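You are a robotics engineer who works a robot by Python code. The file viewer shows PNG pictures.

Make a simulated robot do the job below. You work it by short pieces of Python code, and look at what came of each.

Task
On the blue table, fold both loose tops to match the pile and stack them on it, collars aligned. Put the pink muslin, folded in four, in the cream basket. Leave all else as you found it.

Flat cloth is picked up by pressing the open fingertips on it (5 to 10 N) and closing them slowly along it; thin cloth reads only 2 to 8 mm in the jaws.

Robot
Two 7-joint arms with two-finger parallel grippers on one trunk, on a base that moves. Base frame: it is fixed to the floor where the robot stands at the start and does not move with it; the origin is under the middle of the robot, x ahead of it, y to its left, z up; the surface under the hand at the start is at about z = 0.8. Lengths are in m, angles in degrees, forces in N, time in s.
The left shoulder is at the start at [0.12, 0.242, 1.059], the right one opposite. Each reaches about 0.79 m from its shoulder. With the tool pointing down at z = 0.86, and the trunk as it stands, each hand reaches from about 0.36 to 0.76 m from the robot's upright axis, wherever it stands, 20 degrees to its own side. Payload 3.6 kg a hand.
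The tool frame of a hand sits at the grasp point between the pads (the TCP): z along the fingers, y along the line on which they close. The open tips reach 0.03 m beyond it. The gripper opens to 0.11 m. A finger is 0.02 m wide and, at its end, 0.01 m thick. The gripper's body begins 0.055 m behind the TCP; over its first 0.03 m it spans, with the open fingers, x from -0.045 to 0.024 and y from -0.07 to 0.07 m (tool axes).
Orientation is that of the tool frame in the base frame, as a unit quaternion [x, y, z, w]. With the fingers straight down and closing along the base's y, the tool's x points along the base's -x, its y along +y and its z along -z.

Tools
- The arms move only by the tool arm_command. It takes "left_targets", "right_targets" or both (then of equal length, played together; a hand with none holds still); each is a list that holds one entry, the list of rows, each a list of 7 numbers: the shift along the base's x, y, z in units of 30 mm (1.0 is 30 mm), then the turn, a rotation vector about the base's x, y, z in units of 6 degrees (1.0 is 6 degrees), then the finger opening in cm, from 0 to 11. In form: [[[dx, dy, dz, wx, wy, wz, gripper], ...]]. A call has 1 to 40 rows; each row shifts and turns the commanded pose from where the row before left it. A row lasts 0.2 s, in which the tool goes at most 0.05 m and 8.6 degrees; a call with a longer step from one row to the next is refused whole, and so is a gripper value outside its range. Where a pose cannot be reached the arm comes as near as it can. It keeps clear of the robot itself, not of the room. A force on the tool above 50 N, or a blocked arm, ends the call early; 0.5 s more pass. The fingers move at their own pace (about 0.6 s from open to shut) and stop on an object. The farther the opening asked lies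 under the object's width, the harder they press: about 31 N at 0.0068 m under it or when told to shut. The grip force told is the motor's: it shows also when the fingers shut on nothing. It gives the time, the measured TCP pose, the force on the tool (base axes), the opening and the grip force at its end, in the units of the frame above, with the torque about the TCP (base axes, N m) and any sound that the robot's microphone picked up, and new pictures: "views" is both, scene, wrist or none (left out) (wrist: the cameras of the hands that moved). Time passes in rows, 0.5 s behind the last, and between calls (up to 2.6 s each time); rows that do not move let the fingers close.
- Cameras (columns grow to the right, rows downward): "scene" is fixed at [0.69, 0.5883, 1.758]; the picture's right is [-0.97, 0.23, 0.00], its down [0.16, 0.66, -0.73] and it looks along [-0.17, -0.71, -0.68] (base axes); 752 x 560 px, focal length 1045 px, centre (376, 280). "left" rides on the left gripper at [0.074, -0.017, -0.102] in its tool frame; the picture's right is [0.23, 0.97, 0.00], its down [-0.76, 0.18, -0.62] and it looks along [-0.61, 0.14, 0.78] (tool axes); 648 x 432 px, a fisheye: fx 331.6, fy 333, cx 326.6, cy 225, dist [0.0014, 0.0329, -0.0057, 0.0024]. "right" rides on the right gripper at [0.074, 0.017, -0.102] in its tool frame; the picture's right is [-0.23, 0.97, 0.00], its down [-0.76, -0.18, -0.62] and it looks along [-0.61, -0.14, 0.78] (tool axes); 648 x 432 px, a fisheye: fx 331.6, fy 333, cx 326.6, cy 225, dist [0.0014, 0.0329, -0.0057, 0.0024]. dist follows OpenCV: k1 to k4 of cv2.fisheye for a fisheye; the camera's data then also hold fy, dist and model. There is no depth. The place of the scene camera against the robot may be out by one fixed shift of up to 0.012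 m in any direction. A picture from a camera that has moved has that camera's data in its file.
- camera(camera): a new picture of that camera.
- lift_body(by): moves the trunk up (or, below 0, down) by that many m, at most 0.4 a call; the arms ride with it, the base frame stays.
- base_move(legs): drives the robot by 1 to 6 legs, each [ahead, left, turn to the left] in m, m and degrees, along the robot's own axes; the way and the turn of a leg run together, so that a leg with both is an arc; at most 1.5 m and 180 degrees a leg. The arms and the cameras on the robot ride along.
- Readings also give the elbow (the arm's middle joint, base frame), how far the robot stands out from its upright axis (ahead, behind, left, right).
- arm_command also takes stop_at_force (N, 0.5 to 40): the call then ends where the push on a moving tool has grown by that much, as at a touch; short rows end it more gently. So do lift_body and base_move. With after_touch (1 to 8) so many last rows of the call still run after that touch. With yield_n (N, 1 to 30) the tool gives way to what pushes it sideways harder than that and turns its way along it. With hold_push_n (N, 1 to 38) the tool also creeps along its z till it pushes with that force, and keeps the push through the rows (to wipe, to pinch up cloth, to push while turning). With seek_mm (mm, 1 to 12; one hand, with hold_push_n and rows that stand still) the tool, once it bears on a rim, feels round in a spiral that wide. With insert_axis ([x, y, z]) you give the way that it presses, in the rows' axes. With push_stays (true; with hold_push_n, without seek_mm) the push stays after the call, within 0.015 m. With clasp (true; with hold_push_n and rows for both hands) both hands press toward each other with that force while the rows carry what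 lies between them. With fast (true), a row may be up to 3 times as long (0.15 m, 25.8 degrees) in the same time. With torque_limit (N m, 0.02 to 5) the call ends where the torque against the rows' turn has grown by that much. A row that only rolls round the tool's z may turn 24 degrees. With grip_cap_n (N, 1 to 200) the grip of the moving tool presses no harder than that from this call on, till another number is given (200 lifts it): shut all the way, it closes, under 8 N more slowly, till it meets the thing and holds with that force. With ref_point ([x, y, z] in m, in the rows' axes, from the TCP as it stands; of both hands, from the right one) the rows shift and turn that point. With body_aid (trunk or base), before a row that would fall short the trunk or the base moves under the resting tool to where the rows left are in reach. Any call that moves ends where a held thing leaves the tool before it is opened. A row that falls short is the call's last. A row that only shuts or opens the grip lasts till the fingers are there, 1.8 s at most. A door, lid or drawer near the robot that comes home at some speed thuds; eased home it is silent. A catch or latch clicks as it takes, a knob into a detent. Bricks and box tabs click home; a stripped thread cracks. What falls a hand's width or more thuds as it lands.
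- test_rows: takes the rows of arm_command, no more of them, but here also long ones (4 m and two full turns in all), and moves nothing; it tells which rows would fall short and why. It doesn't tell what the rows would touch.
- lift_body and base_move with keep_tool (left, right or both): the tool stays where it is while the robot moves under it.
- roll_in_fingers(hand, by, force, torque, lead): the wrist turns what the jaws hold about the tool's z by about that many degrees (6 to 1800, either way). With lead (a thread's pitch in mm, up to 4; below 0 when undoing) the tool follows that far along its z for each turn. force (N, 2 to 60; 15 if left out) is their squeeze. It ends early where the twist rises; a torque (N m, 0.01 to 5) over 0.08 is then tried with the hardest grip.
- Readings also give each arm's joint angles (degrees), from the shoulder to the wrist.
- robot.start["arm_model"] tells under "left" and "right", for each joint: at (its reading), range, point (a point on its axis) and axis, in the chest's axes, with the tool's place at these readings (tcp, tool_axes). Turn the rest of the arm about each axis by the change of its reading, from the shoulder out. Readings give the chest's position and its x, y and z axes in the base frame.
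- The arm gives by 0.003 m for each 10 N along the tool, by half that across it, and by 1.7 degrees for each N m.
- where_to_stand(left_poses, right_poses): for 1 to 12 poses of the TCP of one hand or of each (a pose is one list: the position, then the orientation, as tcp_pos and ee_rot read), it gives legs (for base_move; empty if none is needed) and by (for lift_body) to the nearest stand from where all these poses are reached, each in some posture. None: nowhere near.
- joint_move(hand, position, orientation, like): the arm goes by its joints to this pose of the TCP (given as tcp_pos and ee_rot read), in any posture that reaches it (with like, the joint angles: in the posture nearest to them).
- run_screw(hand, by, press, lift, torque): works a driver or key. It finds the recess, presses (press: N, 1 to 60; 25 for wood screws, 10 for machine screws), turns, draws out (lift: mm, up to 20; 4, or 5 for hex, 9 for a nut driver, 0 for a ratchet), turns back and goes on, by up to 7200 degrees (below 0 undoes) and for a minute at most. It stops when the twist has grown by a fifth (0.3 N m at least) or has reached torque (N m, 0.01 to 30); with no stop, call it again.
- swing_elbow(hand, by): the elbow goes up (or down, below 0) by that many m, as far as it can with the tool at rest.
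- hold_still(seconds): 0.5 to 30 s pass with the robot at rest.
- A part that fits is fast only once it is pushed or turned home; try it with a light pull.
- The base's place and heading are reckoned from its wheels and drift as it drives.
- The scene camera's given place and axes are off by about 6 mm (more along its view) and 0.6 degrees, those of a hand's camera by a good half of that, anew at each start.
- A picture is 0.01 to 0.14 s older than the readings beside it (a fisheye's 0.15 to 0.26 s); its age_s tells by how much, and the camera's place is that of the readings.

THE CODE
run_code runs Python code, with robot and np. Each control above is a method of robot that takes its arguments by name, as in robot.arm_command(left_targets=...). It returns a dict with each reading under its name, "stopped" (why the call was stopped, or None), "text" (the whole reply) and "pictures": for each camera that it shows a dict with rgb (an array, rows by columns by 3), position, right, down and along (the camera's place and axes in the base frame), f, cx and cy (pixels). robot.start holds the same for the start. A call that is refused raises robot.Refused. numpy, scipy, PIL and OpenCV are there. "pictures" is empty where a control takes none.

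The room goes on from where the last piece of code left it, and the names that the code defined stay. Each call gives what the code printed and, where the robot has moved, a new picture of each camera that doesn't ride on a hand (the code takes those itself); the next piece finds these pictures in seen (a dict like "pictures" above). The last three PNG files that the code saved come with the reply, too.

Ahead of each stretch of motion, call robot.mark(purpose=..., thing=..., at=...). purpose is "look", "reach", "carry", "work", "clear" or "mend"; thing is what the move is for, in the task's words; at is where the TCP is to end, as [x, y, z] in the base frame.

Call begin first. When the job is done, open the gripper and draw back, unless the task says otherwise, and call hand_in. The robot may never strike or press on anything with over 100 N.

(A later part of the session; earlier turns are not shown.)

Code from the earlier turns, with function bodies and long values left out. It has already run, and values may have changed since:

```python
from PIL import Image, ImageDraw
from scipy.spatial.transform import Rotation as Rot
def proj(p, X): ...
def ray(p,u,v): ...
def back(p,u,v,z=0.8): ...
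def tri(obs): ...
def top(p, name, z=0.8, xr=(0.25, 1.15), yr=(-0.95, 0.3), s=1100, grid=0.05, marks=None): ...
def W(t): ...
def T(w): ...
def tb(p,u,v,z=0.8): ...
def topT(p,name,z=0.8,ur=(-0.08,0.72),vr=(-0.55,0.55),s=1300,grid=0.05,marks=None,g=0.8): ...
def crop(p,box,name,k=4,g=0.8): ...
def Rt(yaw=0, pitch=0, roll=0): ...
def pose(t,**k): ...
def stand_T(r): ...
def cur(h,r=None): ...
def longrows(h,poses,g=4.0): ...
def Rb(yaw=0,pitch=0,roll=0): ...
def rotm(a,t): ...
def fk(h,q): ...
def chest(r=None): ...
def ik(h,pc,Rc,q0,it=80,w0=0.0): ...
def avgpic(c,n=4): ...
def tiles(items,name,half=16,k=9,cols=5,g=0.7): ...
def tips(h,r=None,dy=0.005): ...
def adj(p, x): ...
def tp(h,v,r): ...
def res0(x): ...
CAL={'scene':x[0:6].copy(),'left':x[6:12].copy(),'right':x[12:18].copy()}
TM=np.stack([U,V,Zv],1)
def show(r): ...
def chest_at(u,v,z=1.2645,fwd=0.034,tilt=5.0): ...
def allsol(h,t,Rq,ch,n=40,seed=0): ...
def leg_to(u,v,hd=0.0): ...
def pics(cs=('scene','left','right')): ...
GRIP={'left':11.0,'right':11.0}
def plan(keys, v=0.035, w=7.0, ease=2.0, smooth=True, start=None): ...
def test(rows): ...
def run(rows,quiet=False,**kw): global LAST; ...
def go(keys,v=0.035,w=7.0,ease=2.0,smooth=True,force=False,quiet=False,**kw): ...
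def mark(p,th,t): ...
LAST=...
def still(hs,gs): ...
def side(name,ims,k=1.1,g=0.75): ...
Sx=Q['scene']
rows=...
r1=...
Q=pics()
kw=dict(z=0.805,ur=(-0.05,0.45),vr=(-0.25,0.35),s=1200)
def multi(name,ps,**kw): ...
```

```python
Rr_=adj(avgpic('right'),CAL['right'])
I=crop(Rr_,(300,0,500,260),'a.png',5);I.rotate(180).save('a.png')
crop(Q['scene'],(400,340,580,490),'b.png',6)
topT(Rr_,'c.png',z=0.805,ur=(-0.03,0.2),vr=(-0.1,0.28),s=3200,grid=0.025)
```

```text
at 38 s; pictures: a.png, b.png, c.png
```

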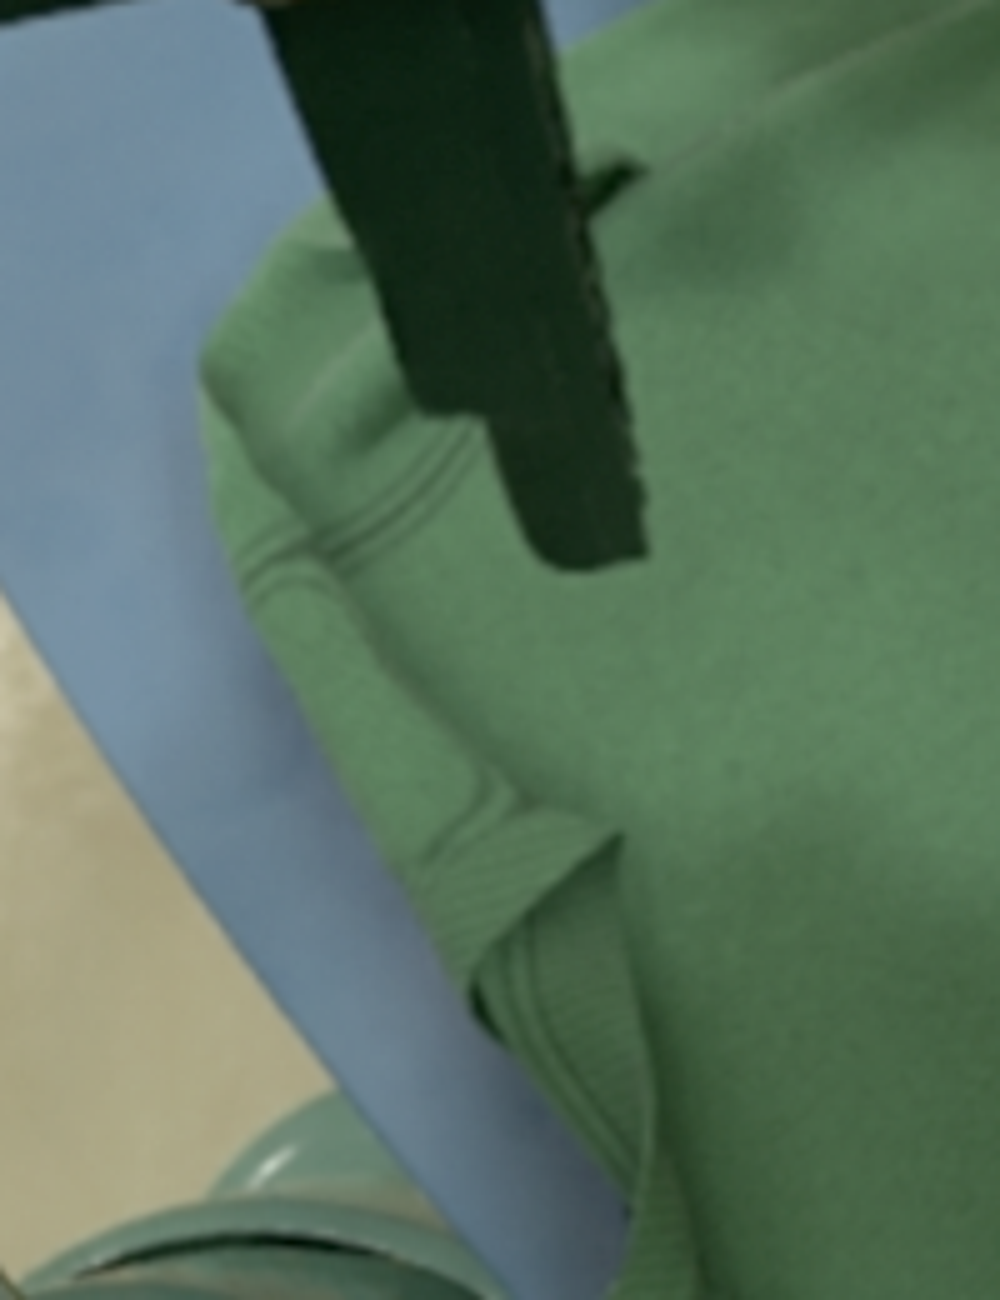

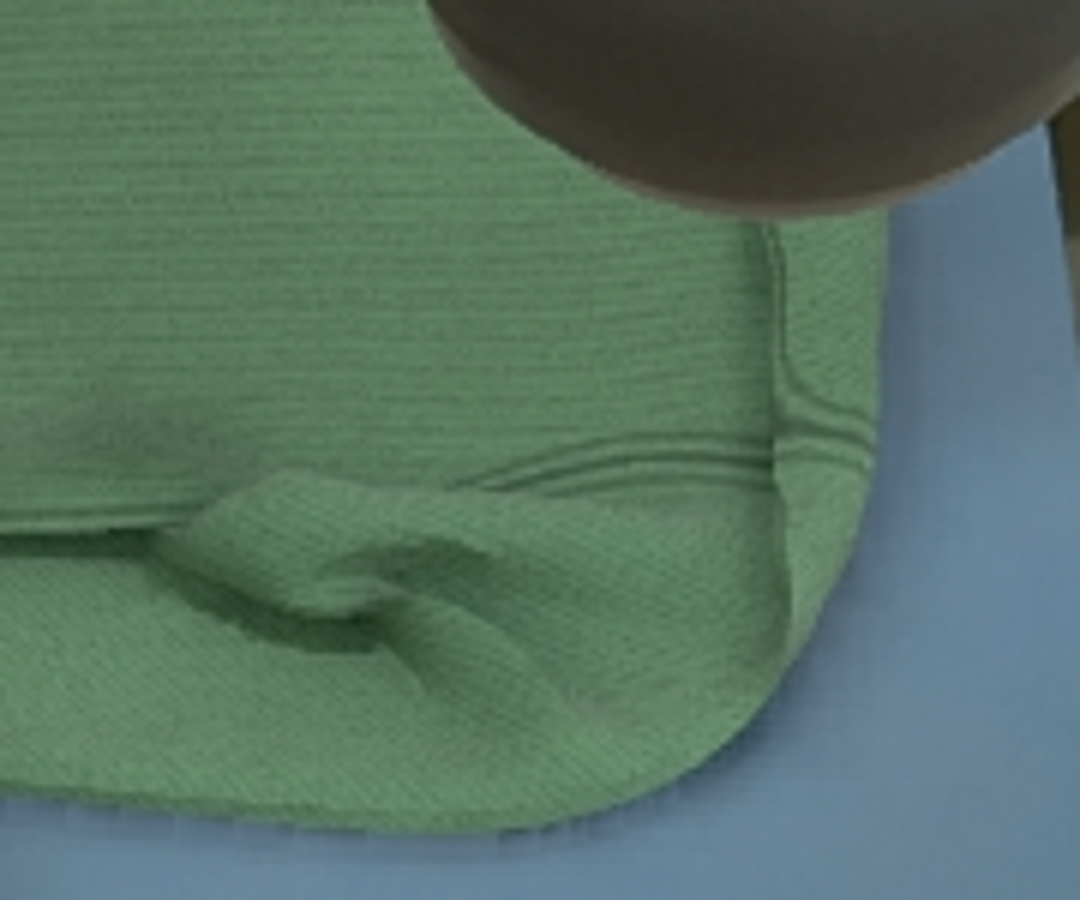

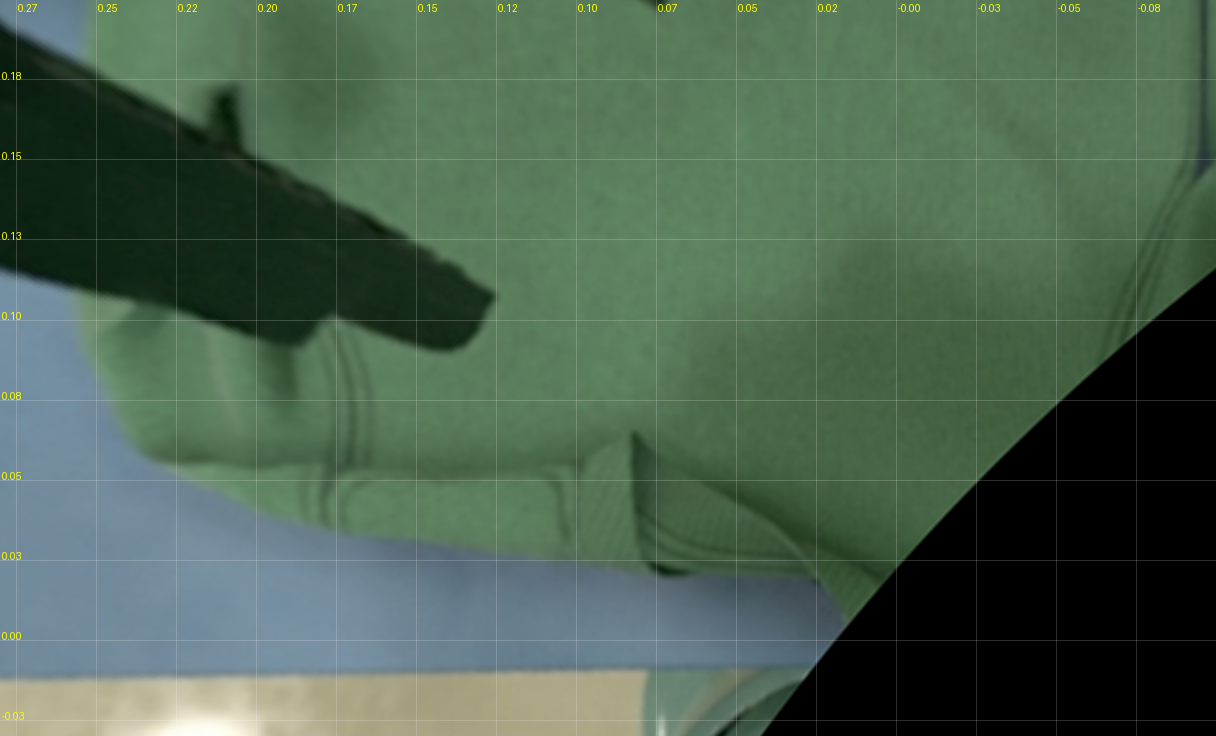

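```python
mark('reach','green top',[0.057,0.093,0.84])
k1={'left':[([0.30,0.16,0.88],Rt(0),3.0),([0.30,0.16,0.838],Rt(0),3.0)],'right':[([0.06,0.093,0.885],Rt(60,-20),0),([0.056,0.093,0.843],Rt(60,-20),0)]}
r1=plan(k1,v=[0.035,0.02])
kk={'left':k1['left']+[(None,None,None)],'right':k1['right']+[([-0.004,0.093,0.832],None,0)]}
if test(plan(kk)):
    run(r1,quiet=True)
    mark('work','green top',[-0.004,0.093,0.832])
    d=TM@np.array([-0.060,0,0])/0.03/8
    rows={'left':[[0,0,0,0,0,0,3.0]]*12,'right':[[0,0,0,0,0,0,0.]]*4+[[*map(float,d),0,0,0,0.]]*8}
    run(rows,hold_push_n=3)
    Q=pics()
    side('a.png',[Q['left'],Q['right']])
```

```text
test 10 rows (x1): every row is in reach
left T [0.2997 0.1605 0.8315] zax [ 0.01  0.   -1.  ] yax [0. 1. 0.] w 0.0296 gf 0.0 F [-1.   0.   3.4] q [70.3, 26.0, -97.5, 78.0, 93.6, -80.5, 80.8] elb [0.13 0.37 1.14]
right T [-0.0048  0.0921  0.8445] zax [-0.34  0.   -0.94] yax [-0.81  0.5   0.3 ] w 0.0 gf 22.4 F [-0.1  1.4  1.1] q [62.4, -2.5, -108.0, 97.2, 101.0, -89.2, 69.4] elb [ 0.12 -0.18  1.09]
base [-0.1853  0.0178] -0.5 chest [-0.1532  0.0195  1.2647] 5.0 out [0.54, 0.33, 0.42, 0.3] t 43.1 stopped None
  > left joints allow a turn about the tool's z of: [250.0, -90.0]
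  > right joints allow a turn about the tool's z of: [120.0, -240.0]
at 43 s; pictures: scene, a.png
```

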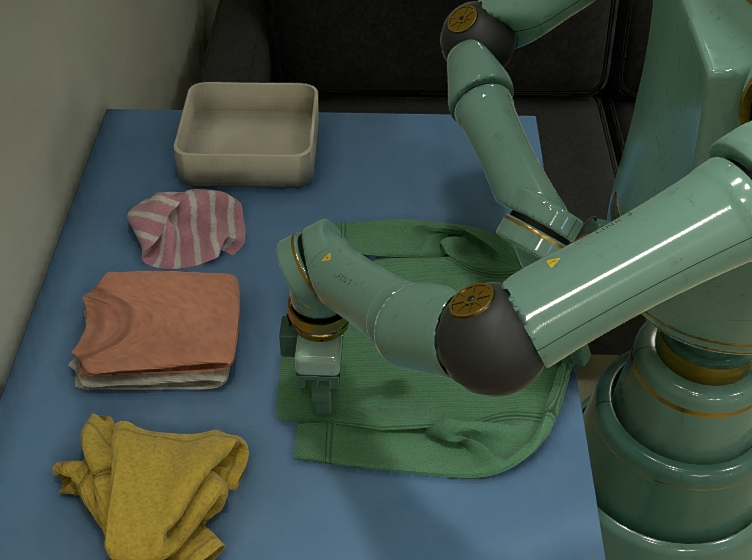

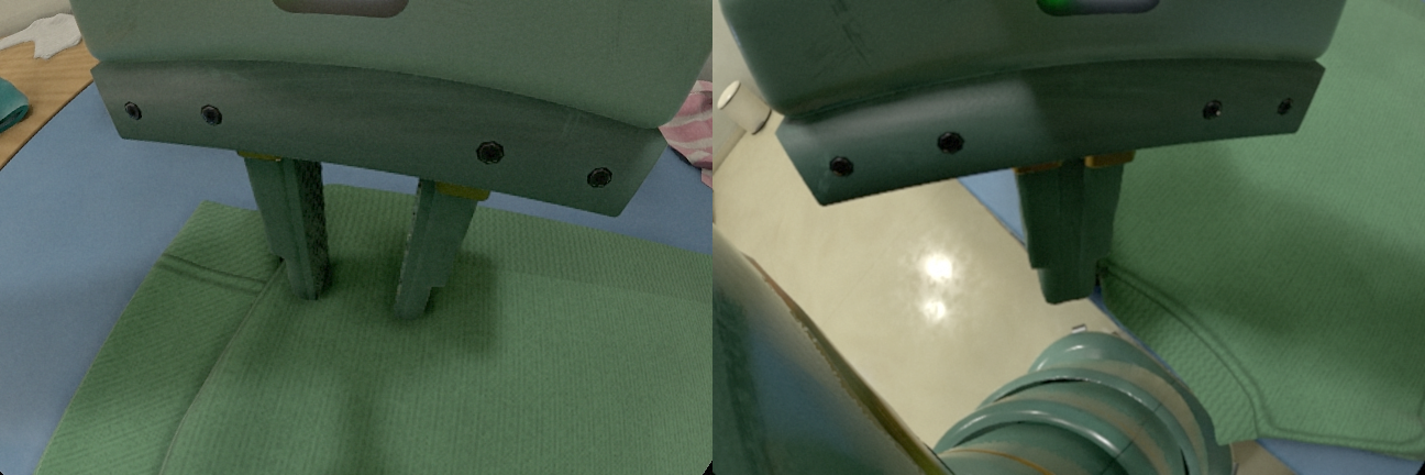

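```python
topT(Q['scene'],'c.png',z=0.805,ur=(-0.05,0.45),vr=(-0.25,0.35),s=2000)
for t,yaw,roll in [([0.09,0.245,0.83],0,0),([0.09,0.245,0.83],20,0),([0.075,0.225,0.83],35,0),([0.09,0.245,0.83],90,20),([0.075,0.225,0.83],70,15),([0.05,0.175,0.83],70,0)]:
    k={'left':[([0.30,0.19,0.87],None,3),([0.305,0.235,0.87],None,3),([0.305,0.235,0.83],None,3)],'right':[([0.02,0.11,0.885],None,3),([t[0],t[1],0.885],Rt(yaw,0,roll),3),(t,None,3)]}
    print(t,yaw,roll,end=' ');test(plan(k))
```

```text
[0.09, 0.245, 0.83] 0 0 test 15 rows (x1): right hand would fall short: row 10, 11, 12, 13, 14, 15 (row 10: joint 2 at its end (1 is at the shoulder); short by 0.009 m and 4.0 degrees; no clear posture reaches the last pose from here; it does with the base 0.071 m ahead and 0.071 to the left; it does with the tool turned by [14.0, -4.0, 0.0] degrees about the base axes; with body_aid the robot looks for a place from which the rows are in reach)
[0.09, 0.245, 0.83] 20 0 test 12 rows (x1): right hand would fall short: row 8, 9, 10, 11, 12 (row 8: joint 2 at its end (1 is at the shoulder); short by 0.016 m and 5.0 degrees; no clear posture reaches the last pose from here; it does with the base 0.071 m ahead and 0.071 to the left; it does with the tool turned by [15.0, 1.0, 0.0] degrees about the base axes; with body_aid the robot looks for a place from which the rows are in reach)
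[0.075, 0.225, 0.83] 35 0 test 10 rows (x1): right hand would fall short: row 7, 8, 9, 10 (row 7: joint 2 at its end (1 is at the shoulder); short by 0.007 m and 2.0 degrees; no clear posture reaches the last pose from here; it does with the base 0.071 m ahead and 0.071 to the left; it does with the tool turned by [14.0, 5.0, 0.0] degrees about the base axes; with body_aid the robot looks for a place from which the rows are in reach)
[0.09, 0.245, 0.83] 90 20 test 12 rows (x1): every row is in reach
[0.075, 0.225, 0.83] 70 15 test 9 rows (x1): every row is in reach
[0.05, 0.175, 0.83] 70 0 test 9 rows (x1): every row is in reach
at 43 s; pictures: scene, c.png
```

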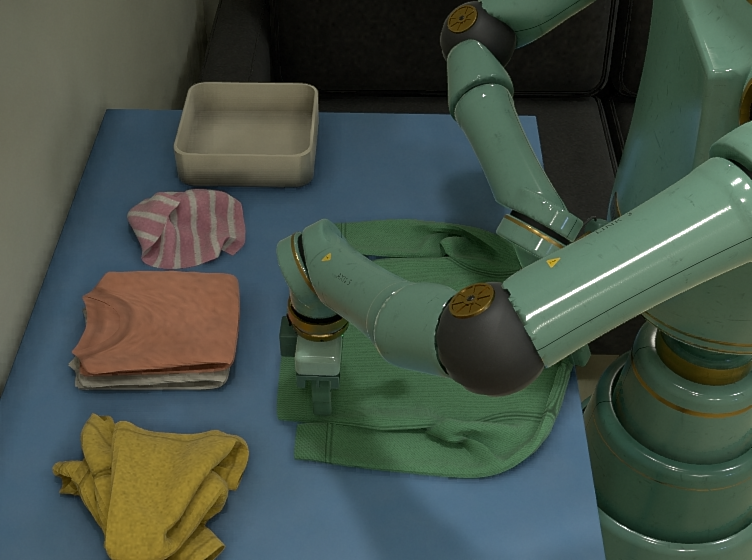

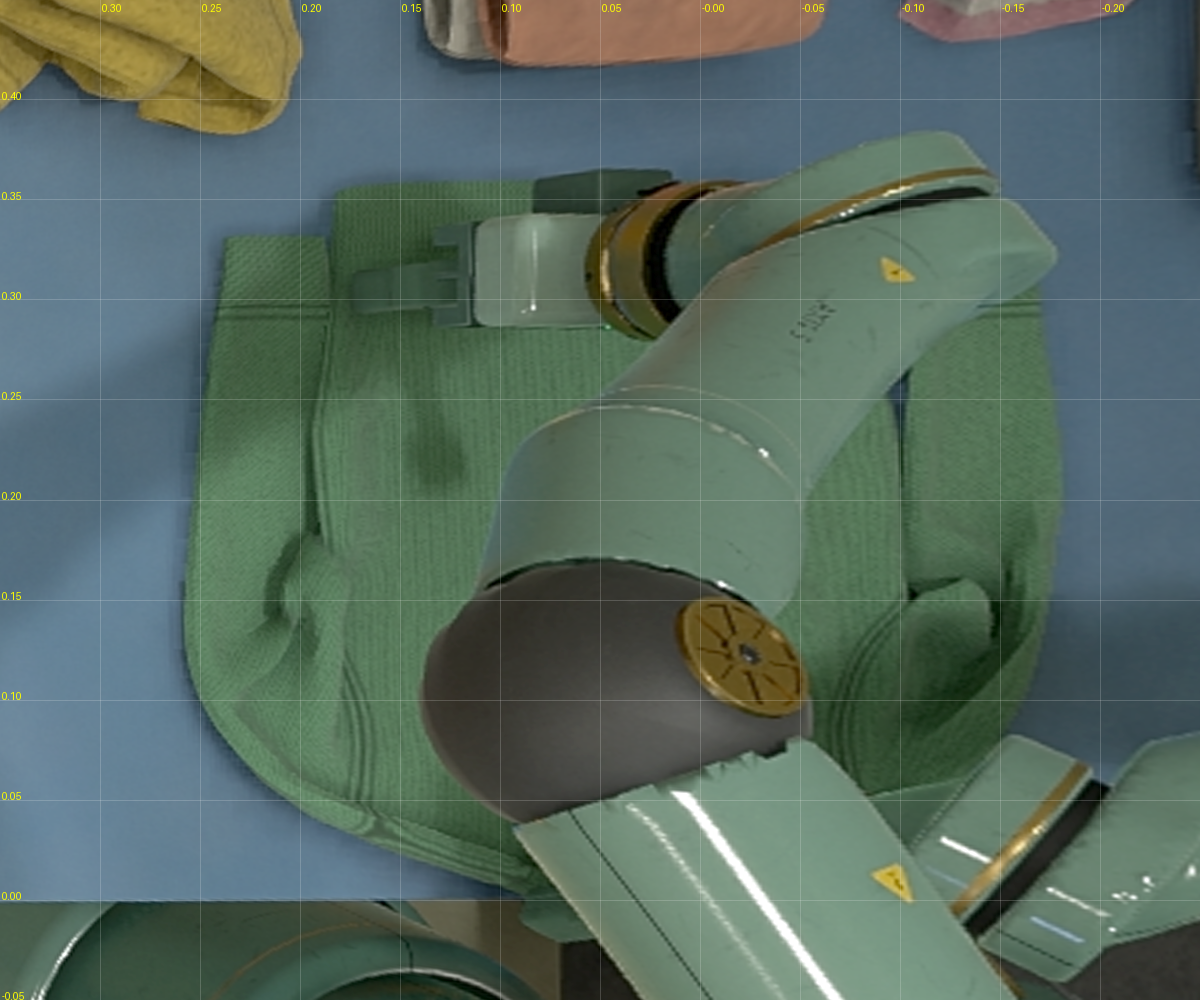

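```python
def Ry(yaw,tilt=0,lean=0):
    # tilt: about the closing line, >0 fingers point away from the camera; lean: about the tool's x, >0 fingers point to the tool's +y
    return Rt(yaw)*Rot.from_euler('y',-tilt,degrees=True)*Rot.from_euler('x',-lean,degrees=True)
def at_tip(t,Rq): return np.asarray(t,float)-TM.T@Rq.apply([0,0,0.03])
RqR=Ry(50,15)
tR=at_tip([0.078,0.220,0.83],RqR)
k={'left':[([0.30,0.18,0.86],None,3.2),([0.308,0.230,0.862],None,3.4)],'right':[([0.015,0.11,0.885],Rt(58,-12),2),(tR,RqR,3.6)]}
kk={'left':k['left']+[([0.308,0.230,0.83],None,3.4)],'right':k['right']+[(tR-[0,0,0.03],None,3.6)]}
if test(plan(kk)):
    mark('reach','green top',[0.308,0.230,0.83])
    go(k,v=0.03)
    Q=pics()
    side('a.png',[Q['left'],Q['right']])
    a=np.array(topT(Q['left'],None,z=0.803,ur=(0.22,0.40),vr=(0.12,0.32),s=3500,grid=0.02));b=np.array(topT(Q['right'],None,z=0.803,ur=(0.0,0.18),vr=(0.12,0.32),s=3500,grid=0.02))
    Image.fromarray(np.concatenate([a,b],1)).save('b.png')
```

```text
test 8 rows (x1): every row is in reach
test 8 rows (x1): every row is in reach
left T [0.3085 0.2306 0.8605] zax [ 0. -0. -1.] yax [ 0.  1. -0.] w 0.0325 gf 0.1 F [-0.6  0.6 -0.3] q [72.7, 36.5, -95.5, 83.2, 97.0, -82.3, 74.7] elb [0.12 0.42 1.16]
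right T [0.0739 0.215  0.8586] zax [ 0.17  0.2  -0.97] yax [-0.76  0.64 -0.  ] w 0.0351 gf 0.0 F [-0.6 -0.6  0.5] q [64.8, -19.2, -109.5, 82.6, 73.4, -85.0, 87.2] elb [ 0.11 -0.1   1.11]
base [-0.1853  0.0178] -0.5 chest [-0.1528  0.0198  1.2647] 5.0 out [0.54, 0.33, 0.47, 0.31] t 45.1 stopped None
  > left joints allow a turn about the tool's z of: [240.0, -100.0]
  > right joints allow a turn about the tool's z of: [90.0, -260.0]
at 45 s; pictures: scene, a.png, b.png
```

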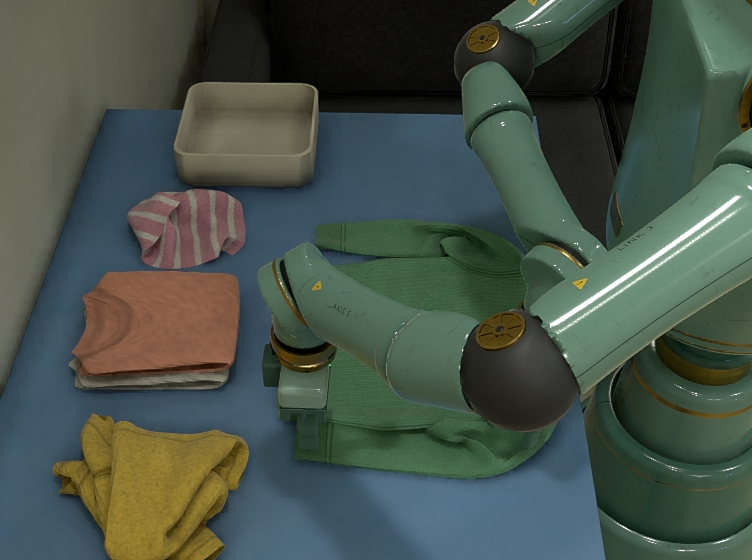

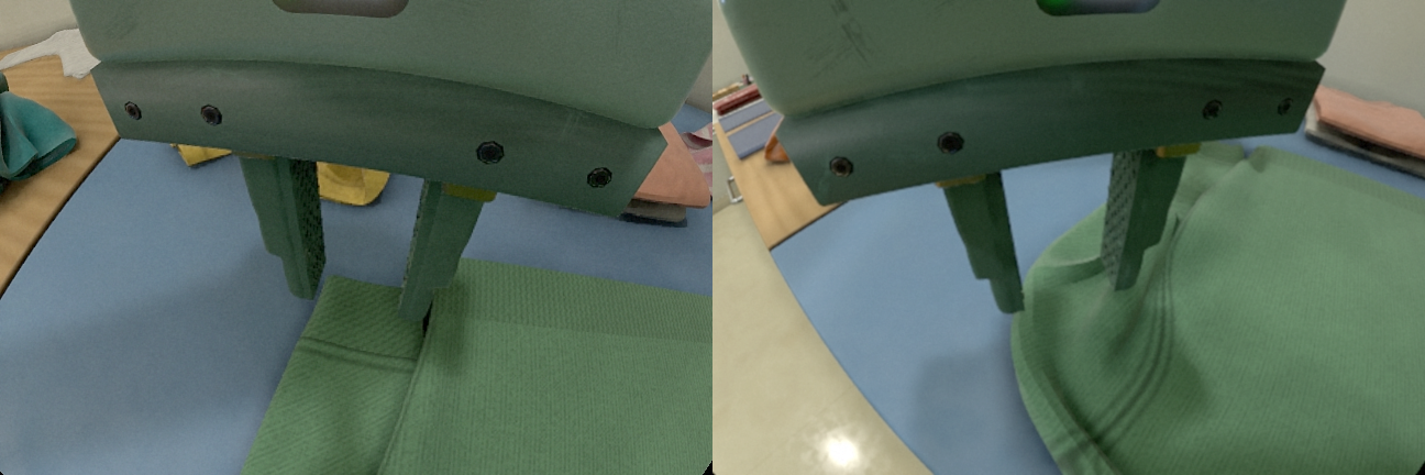

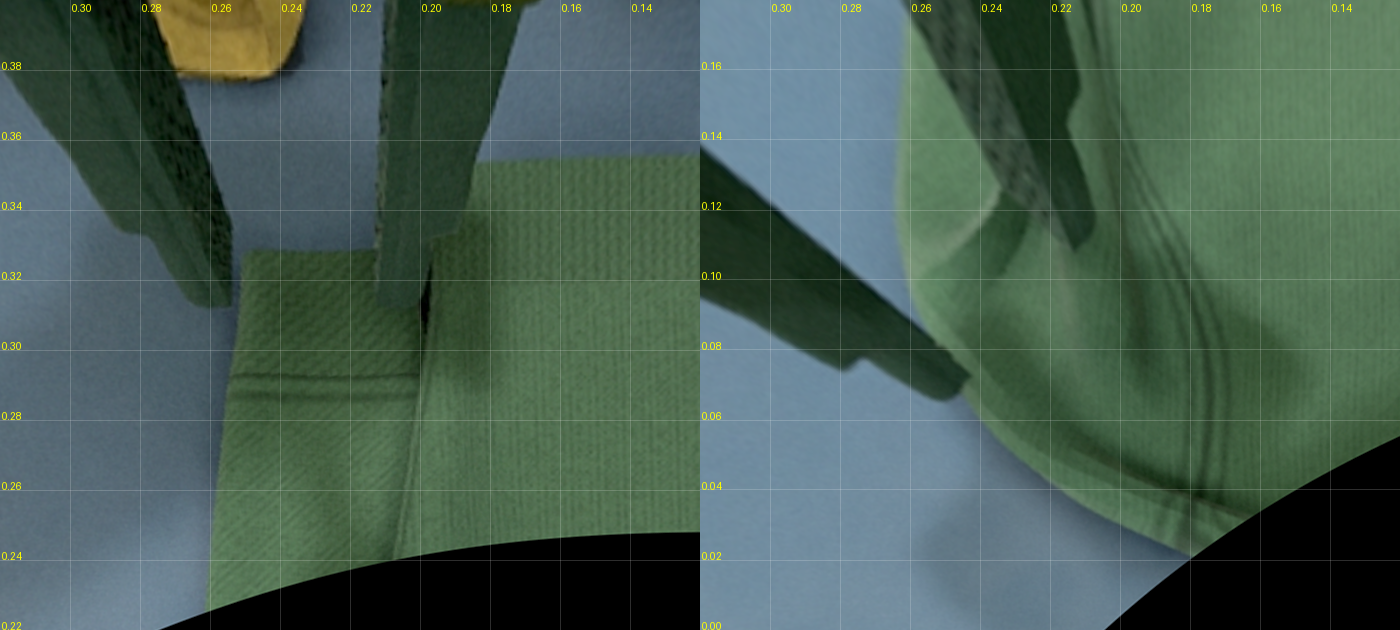

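```python
def pinch(hs,F=7,n0=3,step=0.55,shift=None,quiet=False):
    g0=max(GRIP[h] for h in hs);n=int(np.ceil(g0/step))
    rows={}
    for h in hs:
        gs=[GRIP[h]]*n0+[max(0,GRIP[h]*(1-(i+1)/n)) for i in range(n)]+[0]
        d=TM@np.asarray((shift or {}).get(h,[0,0,0]),float)/0.03/n
        rows[h]=[[*(map(float,d) if n0<=i<n0+n else (0,0,0)),0,0,0,float(g)] for i,g in enumerate(gs)]
    return run(rows,hold_push_n=F,quiet=quiet)
def tipk(t,Rq,g):   # key from a fingertip position
    return (at_tip(t,Rq),Rq,g)
go({'left':[([0.308,0.237,0.837],None,3.3)],'right':[tipk([0.066,0.221,0.810],RqR,3.6)]},v=0.012,ease=1,quiet=True)
mark('work','green top',[0.308,0.237,0.83])
pinch(['left','right'])
Q=pics()
side('a.png',[Q['left'],Q['right']])
```

```text
test 4 rows (x1): every row is in reach
left T [0.3076 0.2359 0.8314] zax [ 0.01 -0.01 -1.  ] yax [ 0.    1.   -0.01] w 0.0035 gf 31.3 F [-1.1 -0.4  5.2] q [69.3, 35.3, -95.2, 79.0, 94.2, -78.4, 71.1] elb [0.11 0.42 1.14]
right T [0.0617 0.2163 0.8323] zax [ 0.17  0.2  -0.97] yax [-0.77  0.64  0.  ] w 0.0035 gf 30.8 F [ 0.1 -1.5  7. ] q [58.0, -19.0, -108.9, 79.4, 67.9, -85.5, 85.1] elb [ 0.09 -0.1   1.08]
base [-0.1853  0.0178] -0.5 chest [-0.1532  0.0193  1.2642] 5.0 out [0.54, 0.33, 0.46, 0.31] t 50.2 stopped None
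  > left joints allow a turn about the tool's z of: [240.0, -100.0]
  > right joints allow a turn about the tool's z of: [90.0, -260.0]
at 50 s; pictures: scene, a.png
```

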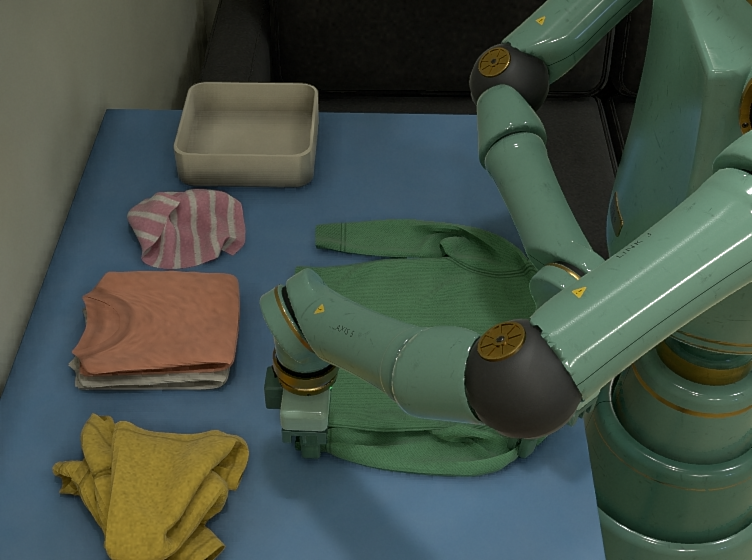

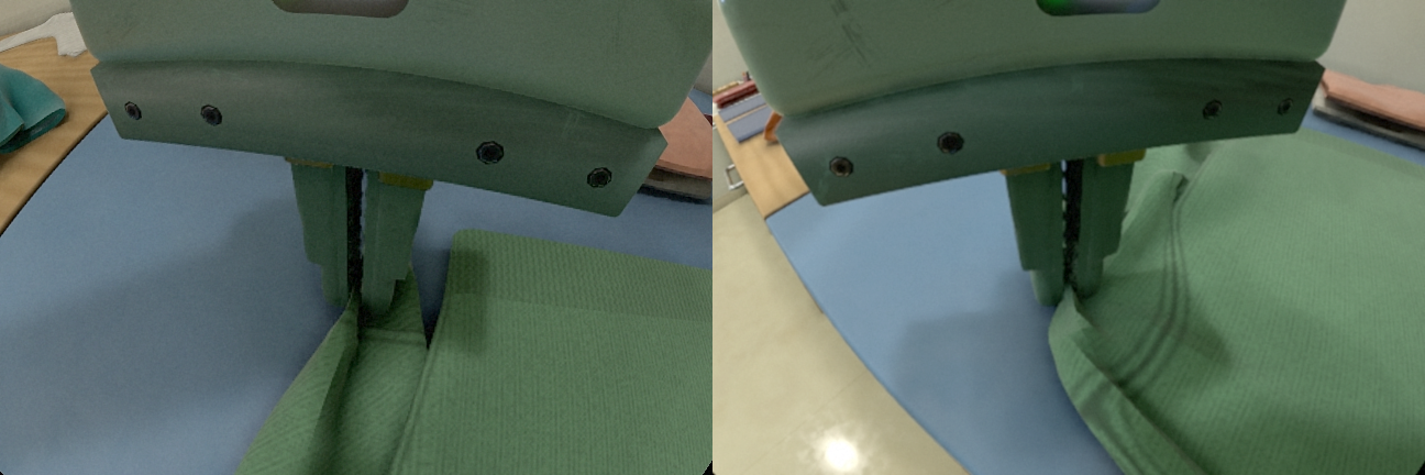

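```python
mark('work','green top',[0.312,0.03,0.845])
kl=[tipk([0.310,0.222,0.845],Ry(0,2,0),0),tipk([0.312,0.185,0.88],Ry(0,4,0),0),tipk([0.313,0.135,0.892],Ry(0,6,5),0),tipk([0.314,0.085,0.875],Ry(0,8,12),0),tipk([0.315,0.048,0.84],Ry(0,10,18),0),tipk([0.315,0.034,0.818],Ry(0,10,20),0)]
kr=[tipk([0.066,0.211,0.838],Ry(42,12,0),0),tipk([0.066,0.18,0.868],Ry(30,8,3),0),tipk([0.066,0.14,0.878],Ry(18,4,10),0),tipk([0.066,0.10,0.866],Ry(8,0,18),0),tipk([0.066,0.072,0.838],Ry(2,0,26),0),tipk([0.066,0.061,0.819],Ry(0,0,30),0)]
go({'left':kl,'right':kr},v=0.022,w=6)
Q=pics()
side('a.png',[Q['left'],Q['right']])
topT(Q['scene'],'c.png',z=0.805,ur=(-0.05,0.45),vr=(-0.25,0.35),s=2000)
```

```text
test 16 rows (x1): every row is in reach
left T [0.3106 0.0242 0.8432] zax [ 0.16  0.34 -0.93] yax [-0.05  0.94  0.34] w 0.0035 gf 30.6 F [-1.   0.2 -0.2] q [72.3, -7.9, -105.7, 52.1, 92.4, -98.7, 102.2] elb [0.15 0.19 1.14]
right T [0.0659 0.0453 0.8431] zax [-0.    0.5  -0.86] yax [0.   0.86 0.5 ] w 0.0032 gf 30.7 F [-0.1 -0.2  2.4] q [46.3, 26.5, -93.5, 116.0, 57.3, -67.3, 110.2] elb [ 0.06 -0.34  1.04]
base [-0.1853  0.0178] -0.5 chest [-0.1528  0.0195  1.2642] 5.0 out [0.53, 0.33, 0.3, 0.41] t 53.8 stopped None
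  > left joints allow a turn about the tool's z of: [270.0, -70.0]
  > right joints allow a turn about the tool's z of: [100.0, -350.0]
at 54 s; pictures: scene, a.png, c.png
```

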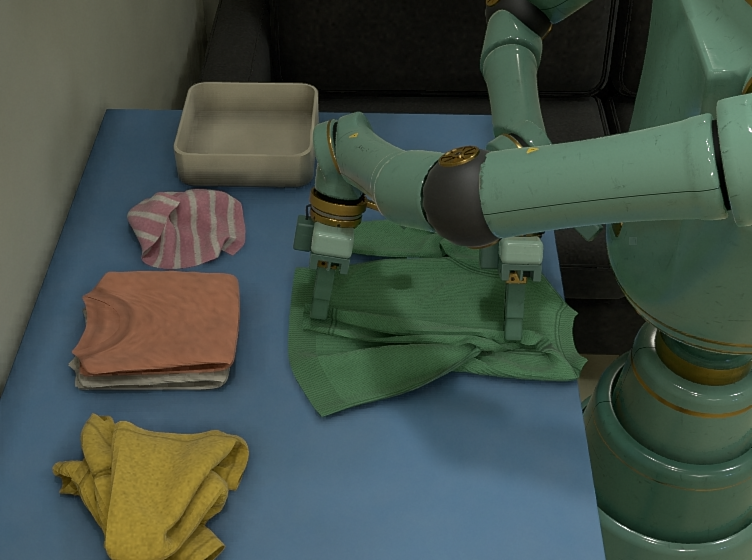

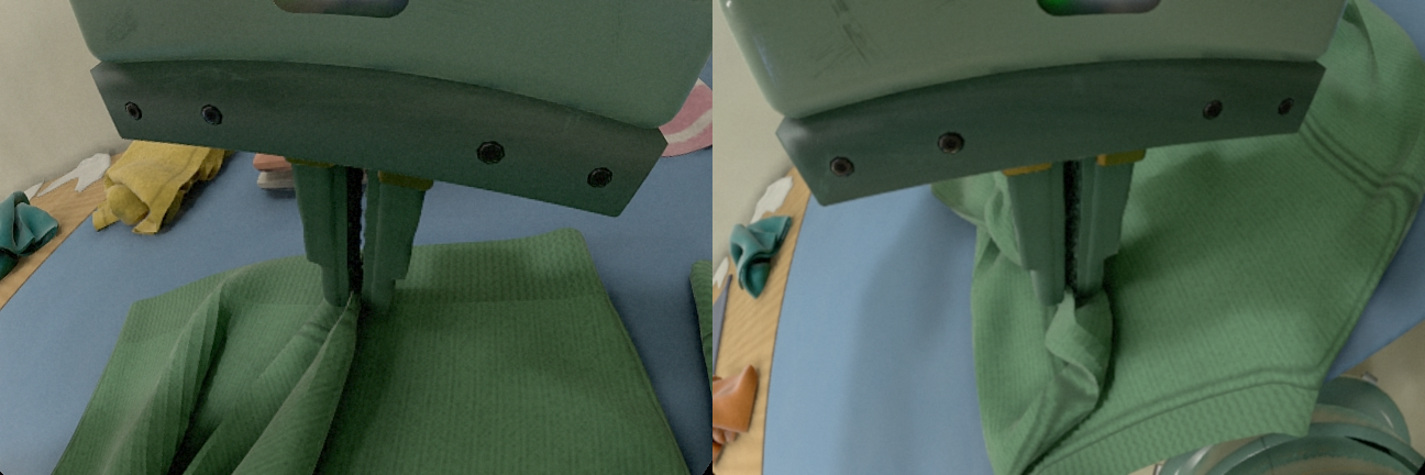

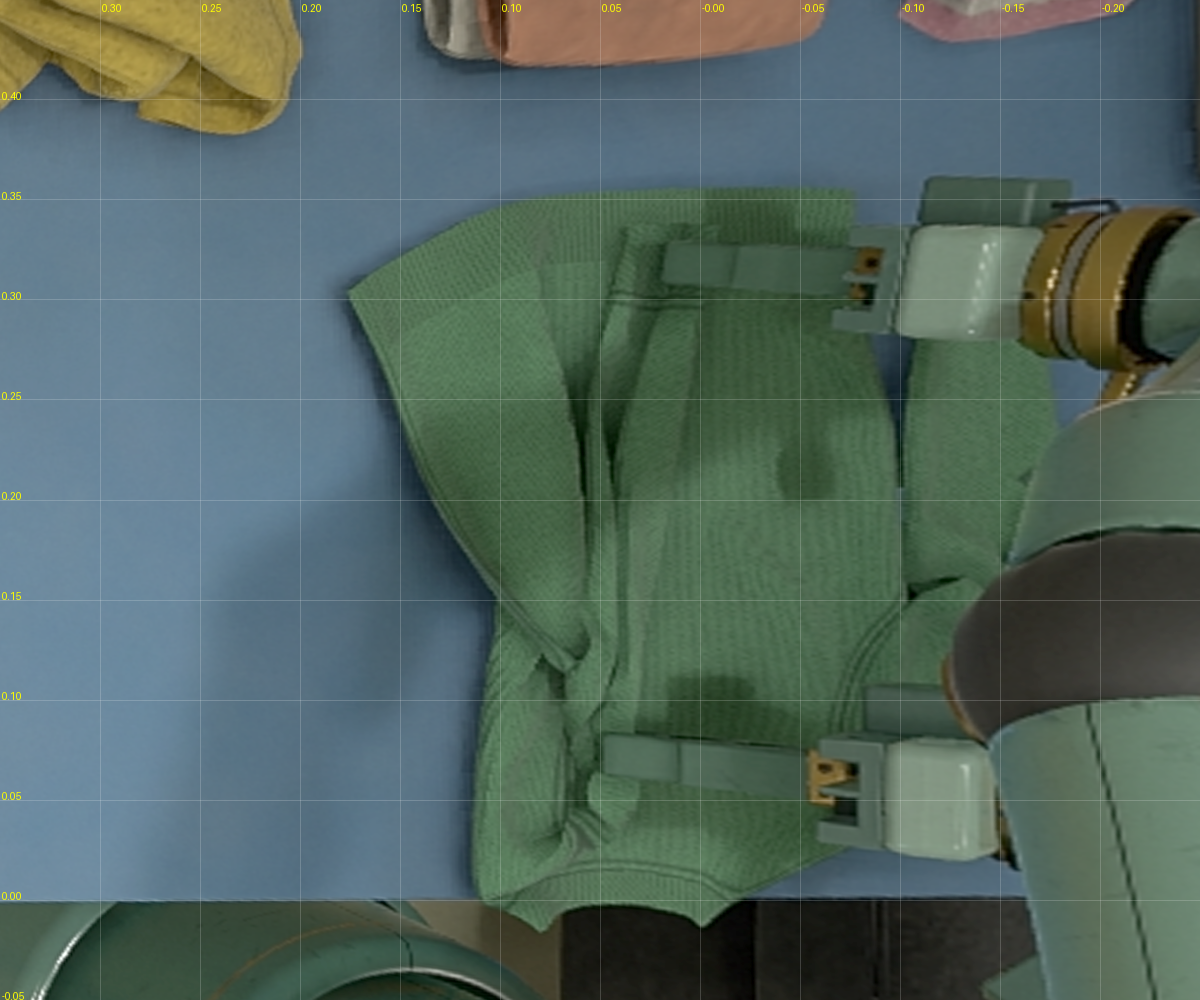

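```python
def tipnow(h):
    p,Rr=cur(h);return T(p+Rr.apply([0,0,0.03]))
mark('clear','green top',[0.31,0.02,0.88])
t0=tipnow('left')
r1=plan({'left':[tipk(t0+[0,-0.006,0.005],Ry(0,10,20),2.2),tipk(t0+[0,-0.016,0.04],Ry(0,10,18),2.6)]},v=[0.004,0.02],ease=0.5);run(r1,quiet=True)
mark('reach','green top',[0.294,0.165,0.83])
go({'left':[tipk([0.305,0.08,0.875],Ry(10,5,8),3.0),tipk([0.294,0.165,0.845],Ry(22),3.3)]},v=0.03)
Q=pics()
side('a.png',[Q['left'],Q['right']])
topT(Q['left'],'b.png',z=0.803,ur=(0.2,0.42),vr=(0.0,0.28),s=3500,grid=0.02)
```

```text
test 8 rows (x1): every row is in reach
left T [0.294  0.1651 0.8747] zax [ 0. -0. -1.] yax [-0.37  0.93 -0.  ] w 0.0316 gf 0.1 F [-0.6  0.5  0.2] q [74.3, 30.0, -96.3, 86.6, 97.3, -86.3, 107.9] elb [0.14 0.39 1.16]
right T [0.0662 0.0458 0.843 ] zax [-0.    0.5  -0.86] yax [-0.    0.86  0.5 ] w 0.0032 gf 31.2 F [-0.4 -0.4  2.4] q [46.4, 26.4, -93.5, 116.0, 57.5, -67.4, 110.2] elb [ 0.06 -0.34  1.04]
base [-0.1853  0.0178] -0.5 chest [-0.1527  0.02    1.2639] 5.0 out [0.53, 0.33, 0.44, 0.41] t 57.4 stopped None
  > left joints allow a turn about the tool's z of: [280.0, -60.0]
at 57 s; pictures: scene, a.png, b.png
```

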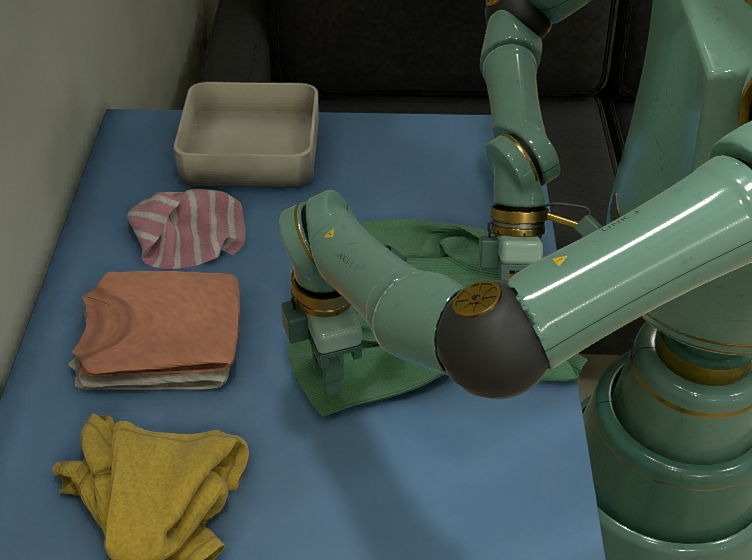

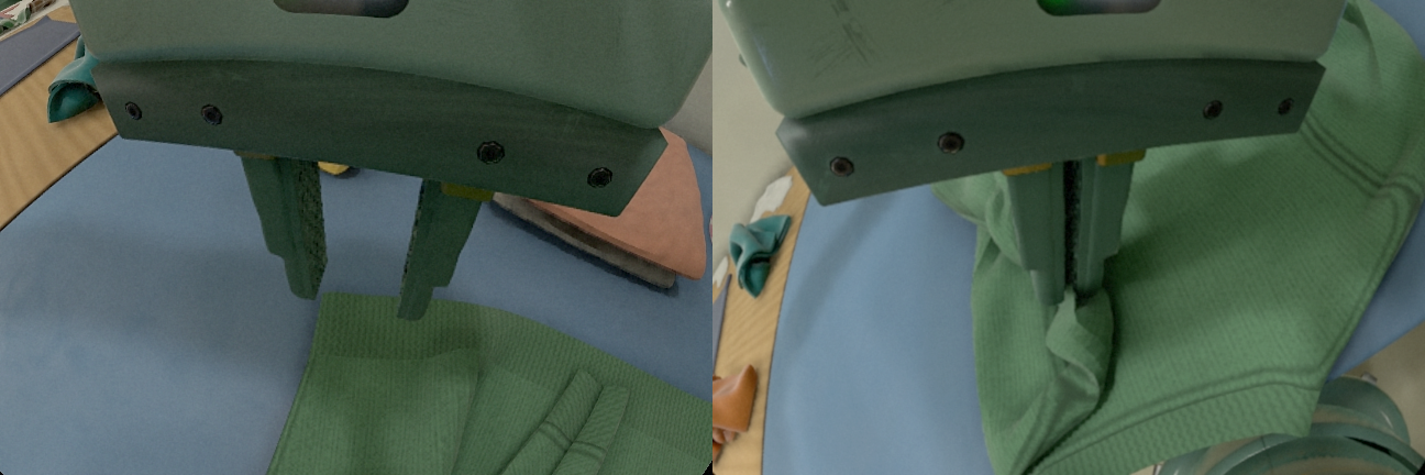

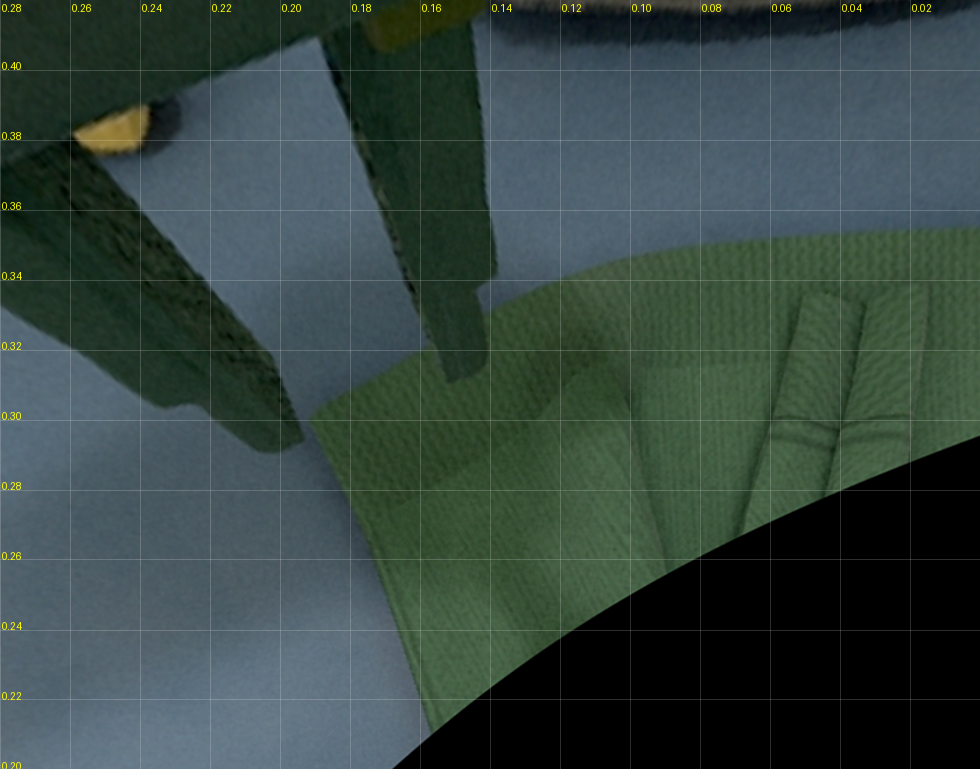

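```python
go({'left':[tipk([0.2935,0.169,0.808],Ry(26),3.3)]},v=0.015,ease=1,quiet=True)
mark('work','green top',[0.2935,0.169,0.83])
pinch(['left'],quiet=True);print(LAST['left_grip_width'])
if LAST['left_grip_width']>0.0015:
    mark('work','green top',[0.337,0.10,0.845])
    kl=[tipk([0.312,0.174,0.828],Ry(16),0),tipk([0.335,0.168,0.85],Ry(4),0),tipk([0.339,0.138,0.859],Ry(0,3,6),0),tipk([0.339,0.112,0.845],Ry(0,6,14),0),tipk([0.339,0.098,0.816],Ry(0,8,20),0)]
    kr=[tipk([0.066,0.068,0.838],Ry(0,0,28),0),tipk([0.064,0.088,0.856],Ry(0,0,24),0),tipk([0.064,0.098,0.858],Ry(0,0,24),0),tipk([0.064,0.09,0.843],Ry(0,0,27),0),tipk([0.064,0.083,0.822],Ry(0,0,30),0)]
    go({'left':kl,'right':kr},v=0.016,w=6)
Q=pics()
side('a.png',[Q['left'],Q['right']])
topT(Q['scene'],'c.png',z=0.805,ur=(-0.05,0.45),vr=(-0.25,0.35),s=2000)
```

```text
test 4 rows (x1): every row is in reach
0.0052
test 13 rows (x1): every row is in reach
left T [0.3348 0.0889 0.8412] zax [ 0.13  0.35 -0.93] yax [-0.05  0.94  0.34] w 0.0049 gf 4.3 F [-1.2  0.2 -0.1] q [72.7, 1.3, -103.2, 56.0, 91.2, -97.7, 96.1] elb [0.16 0.24 1.14]
right T [0.0643 0.0683 0.8477] zax [-0.    0.5  -0.87] yax [-0.    0.87  0.5 ] w 0.0032 gf 31.4 F [0.4 0.  1.9] q [46.4, 22.1, -93.1, 114.3, 58.1, -70.7, 112.7] elb [ 0.06 -0.31  1.04]
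base [-0.1853  0.0178] -0.5 chest [-0.1525  0.0195  1.2637] 5.0 out [0.55, 0.33, 0.3, 0.39] t 69.6 stopped None
  > left joints allow a turn about the tool's z of: [260.0, -70.0]
  > right joints allow a turn about the tool's z of: [90.0, -360.0]
at 70 s; pictures: scene, a.png, c.png
```

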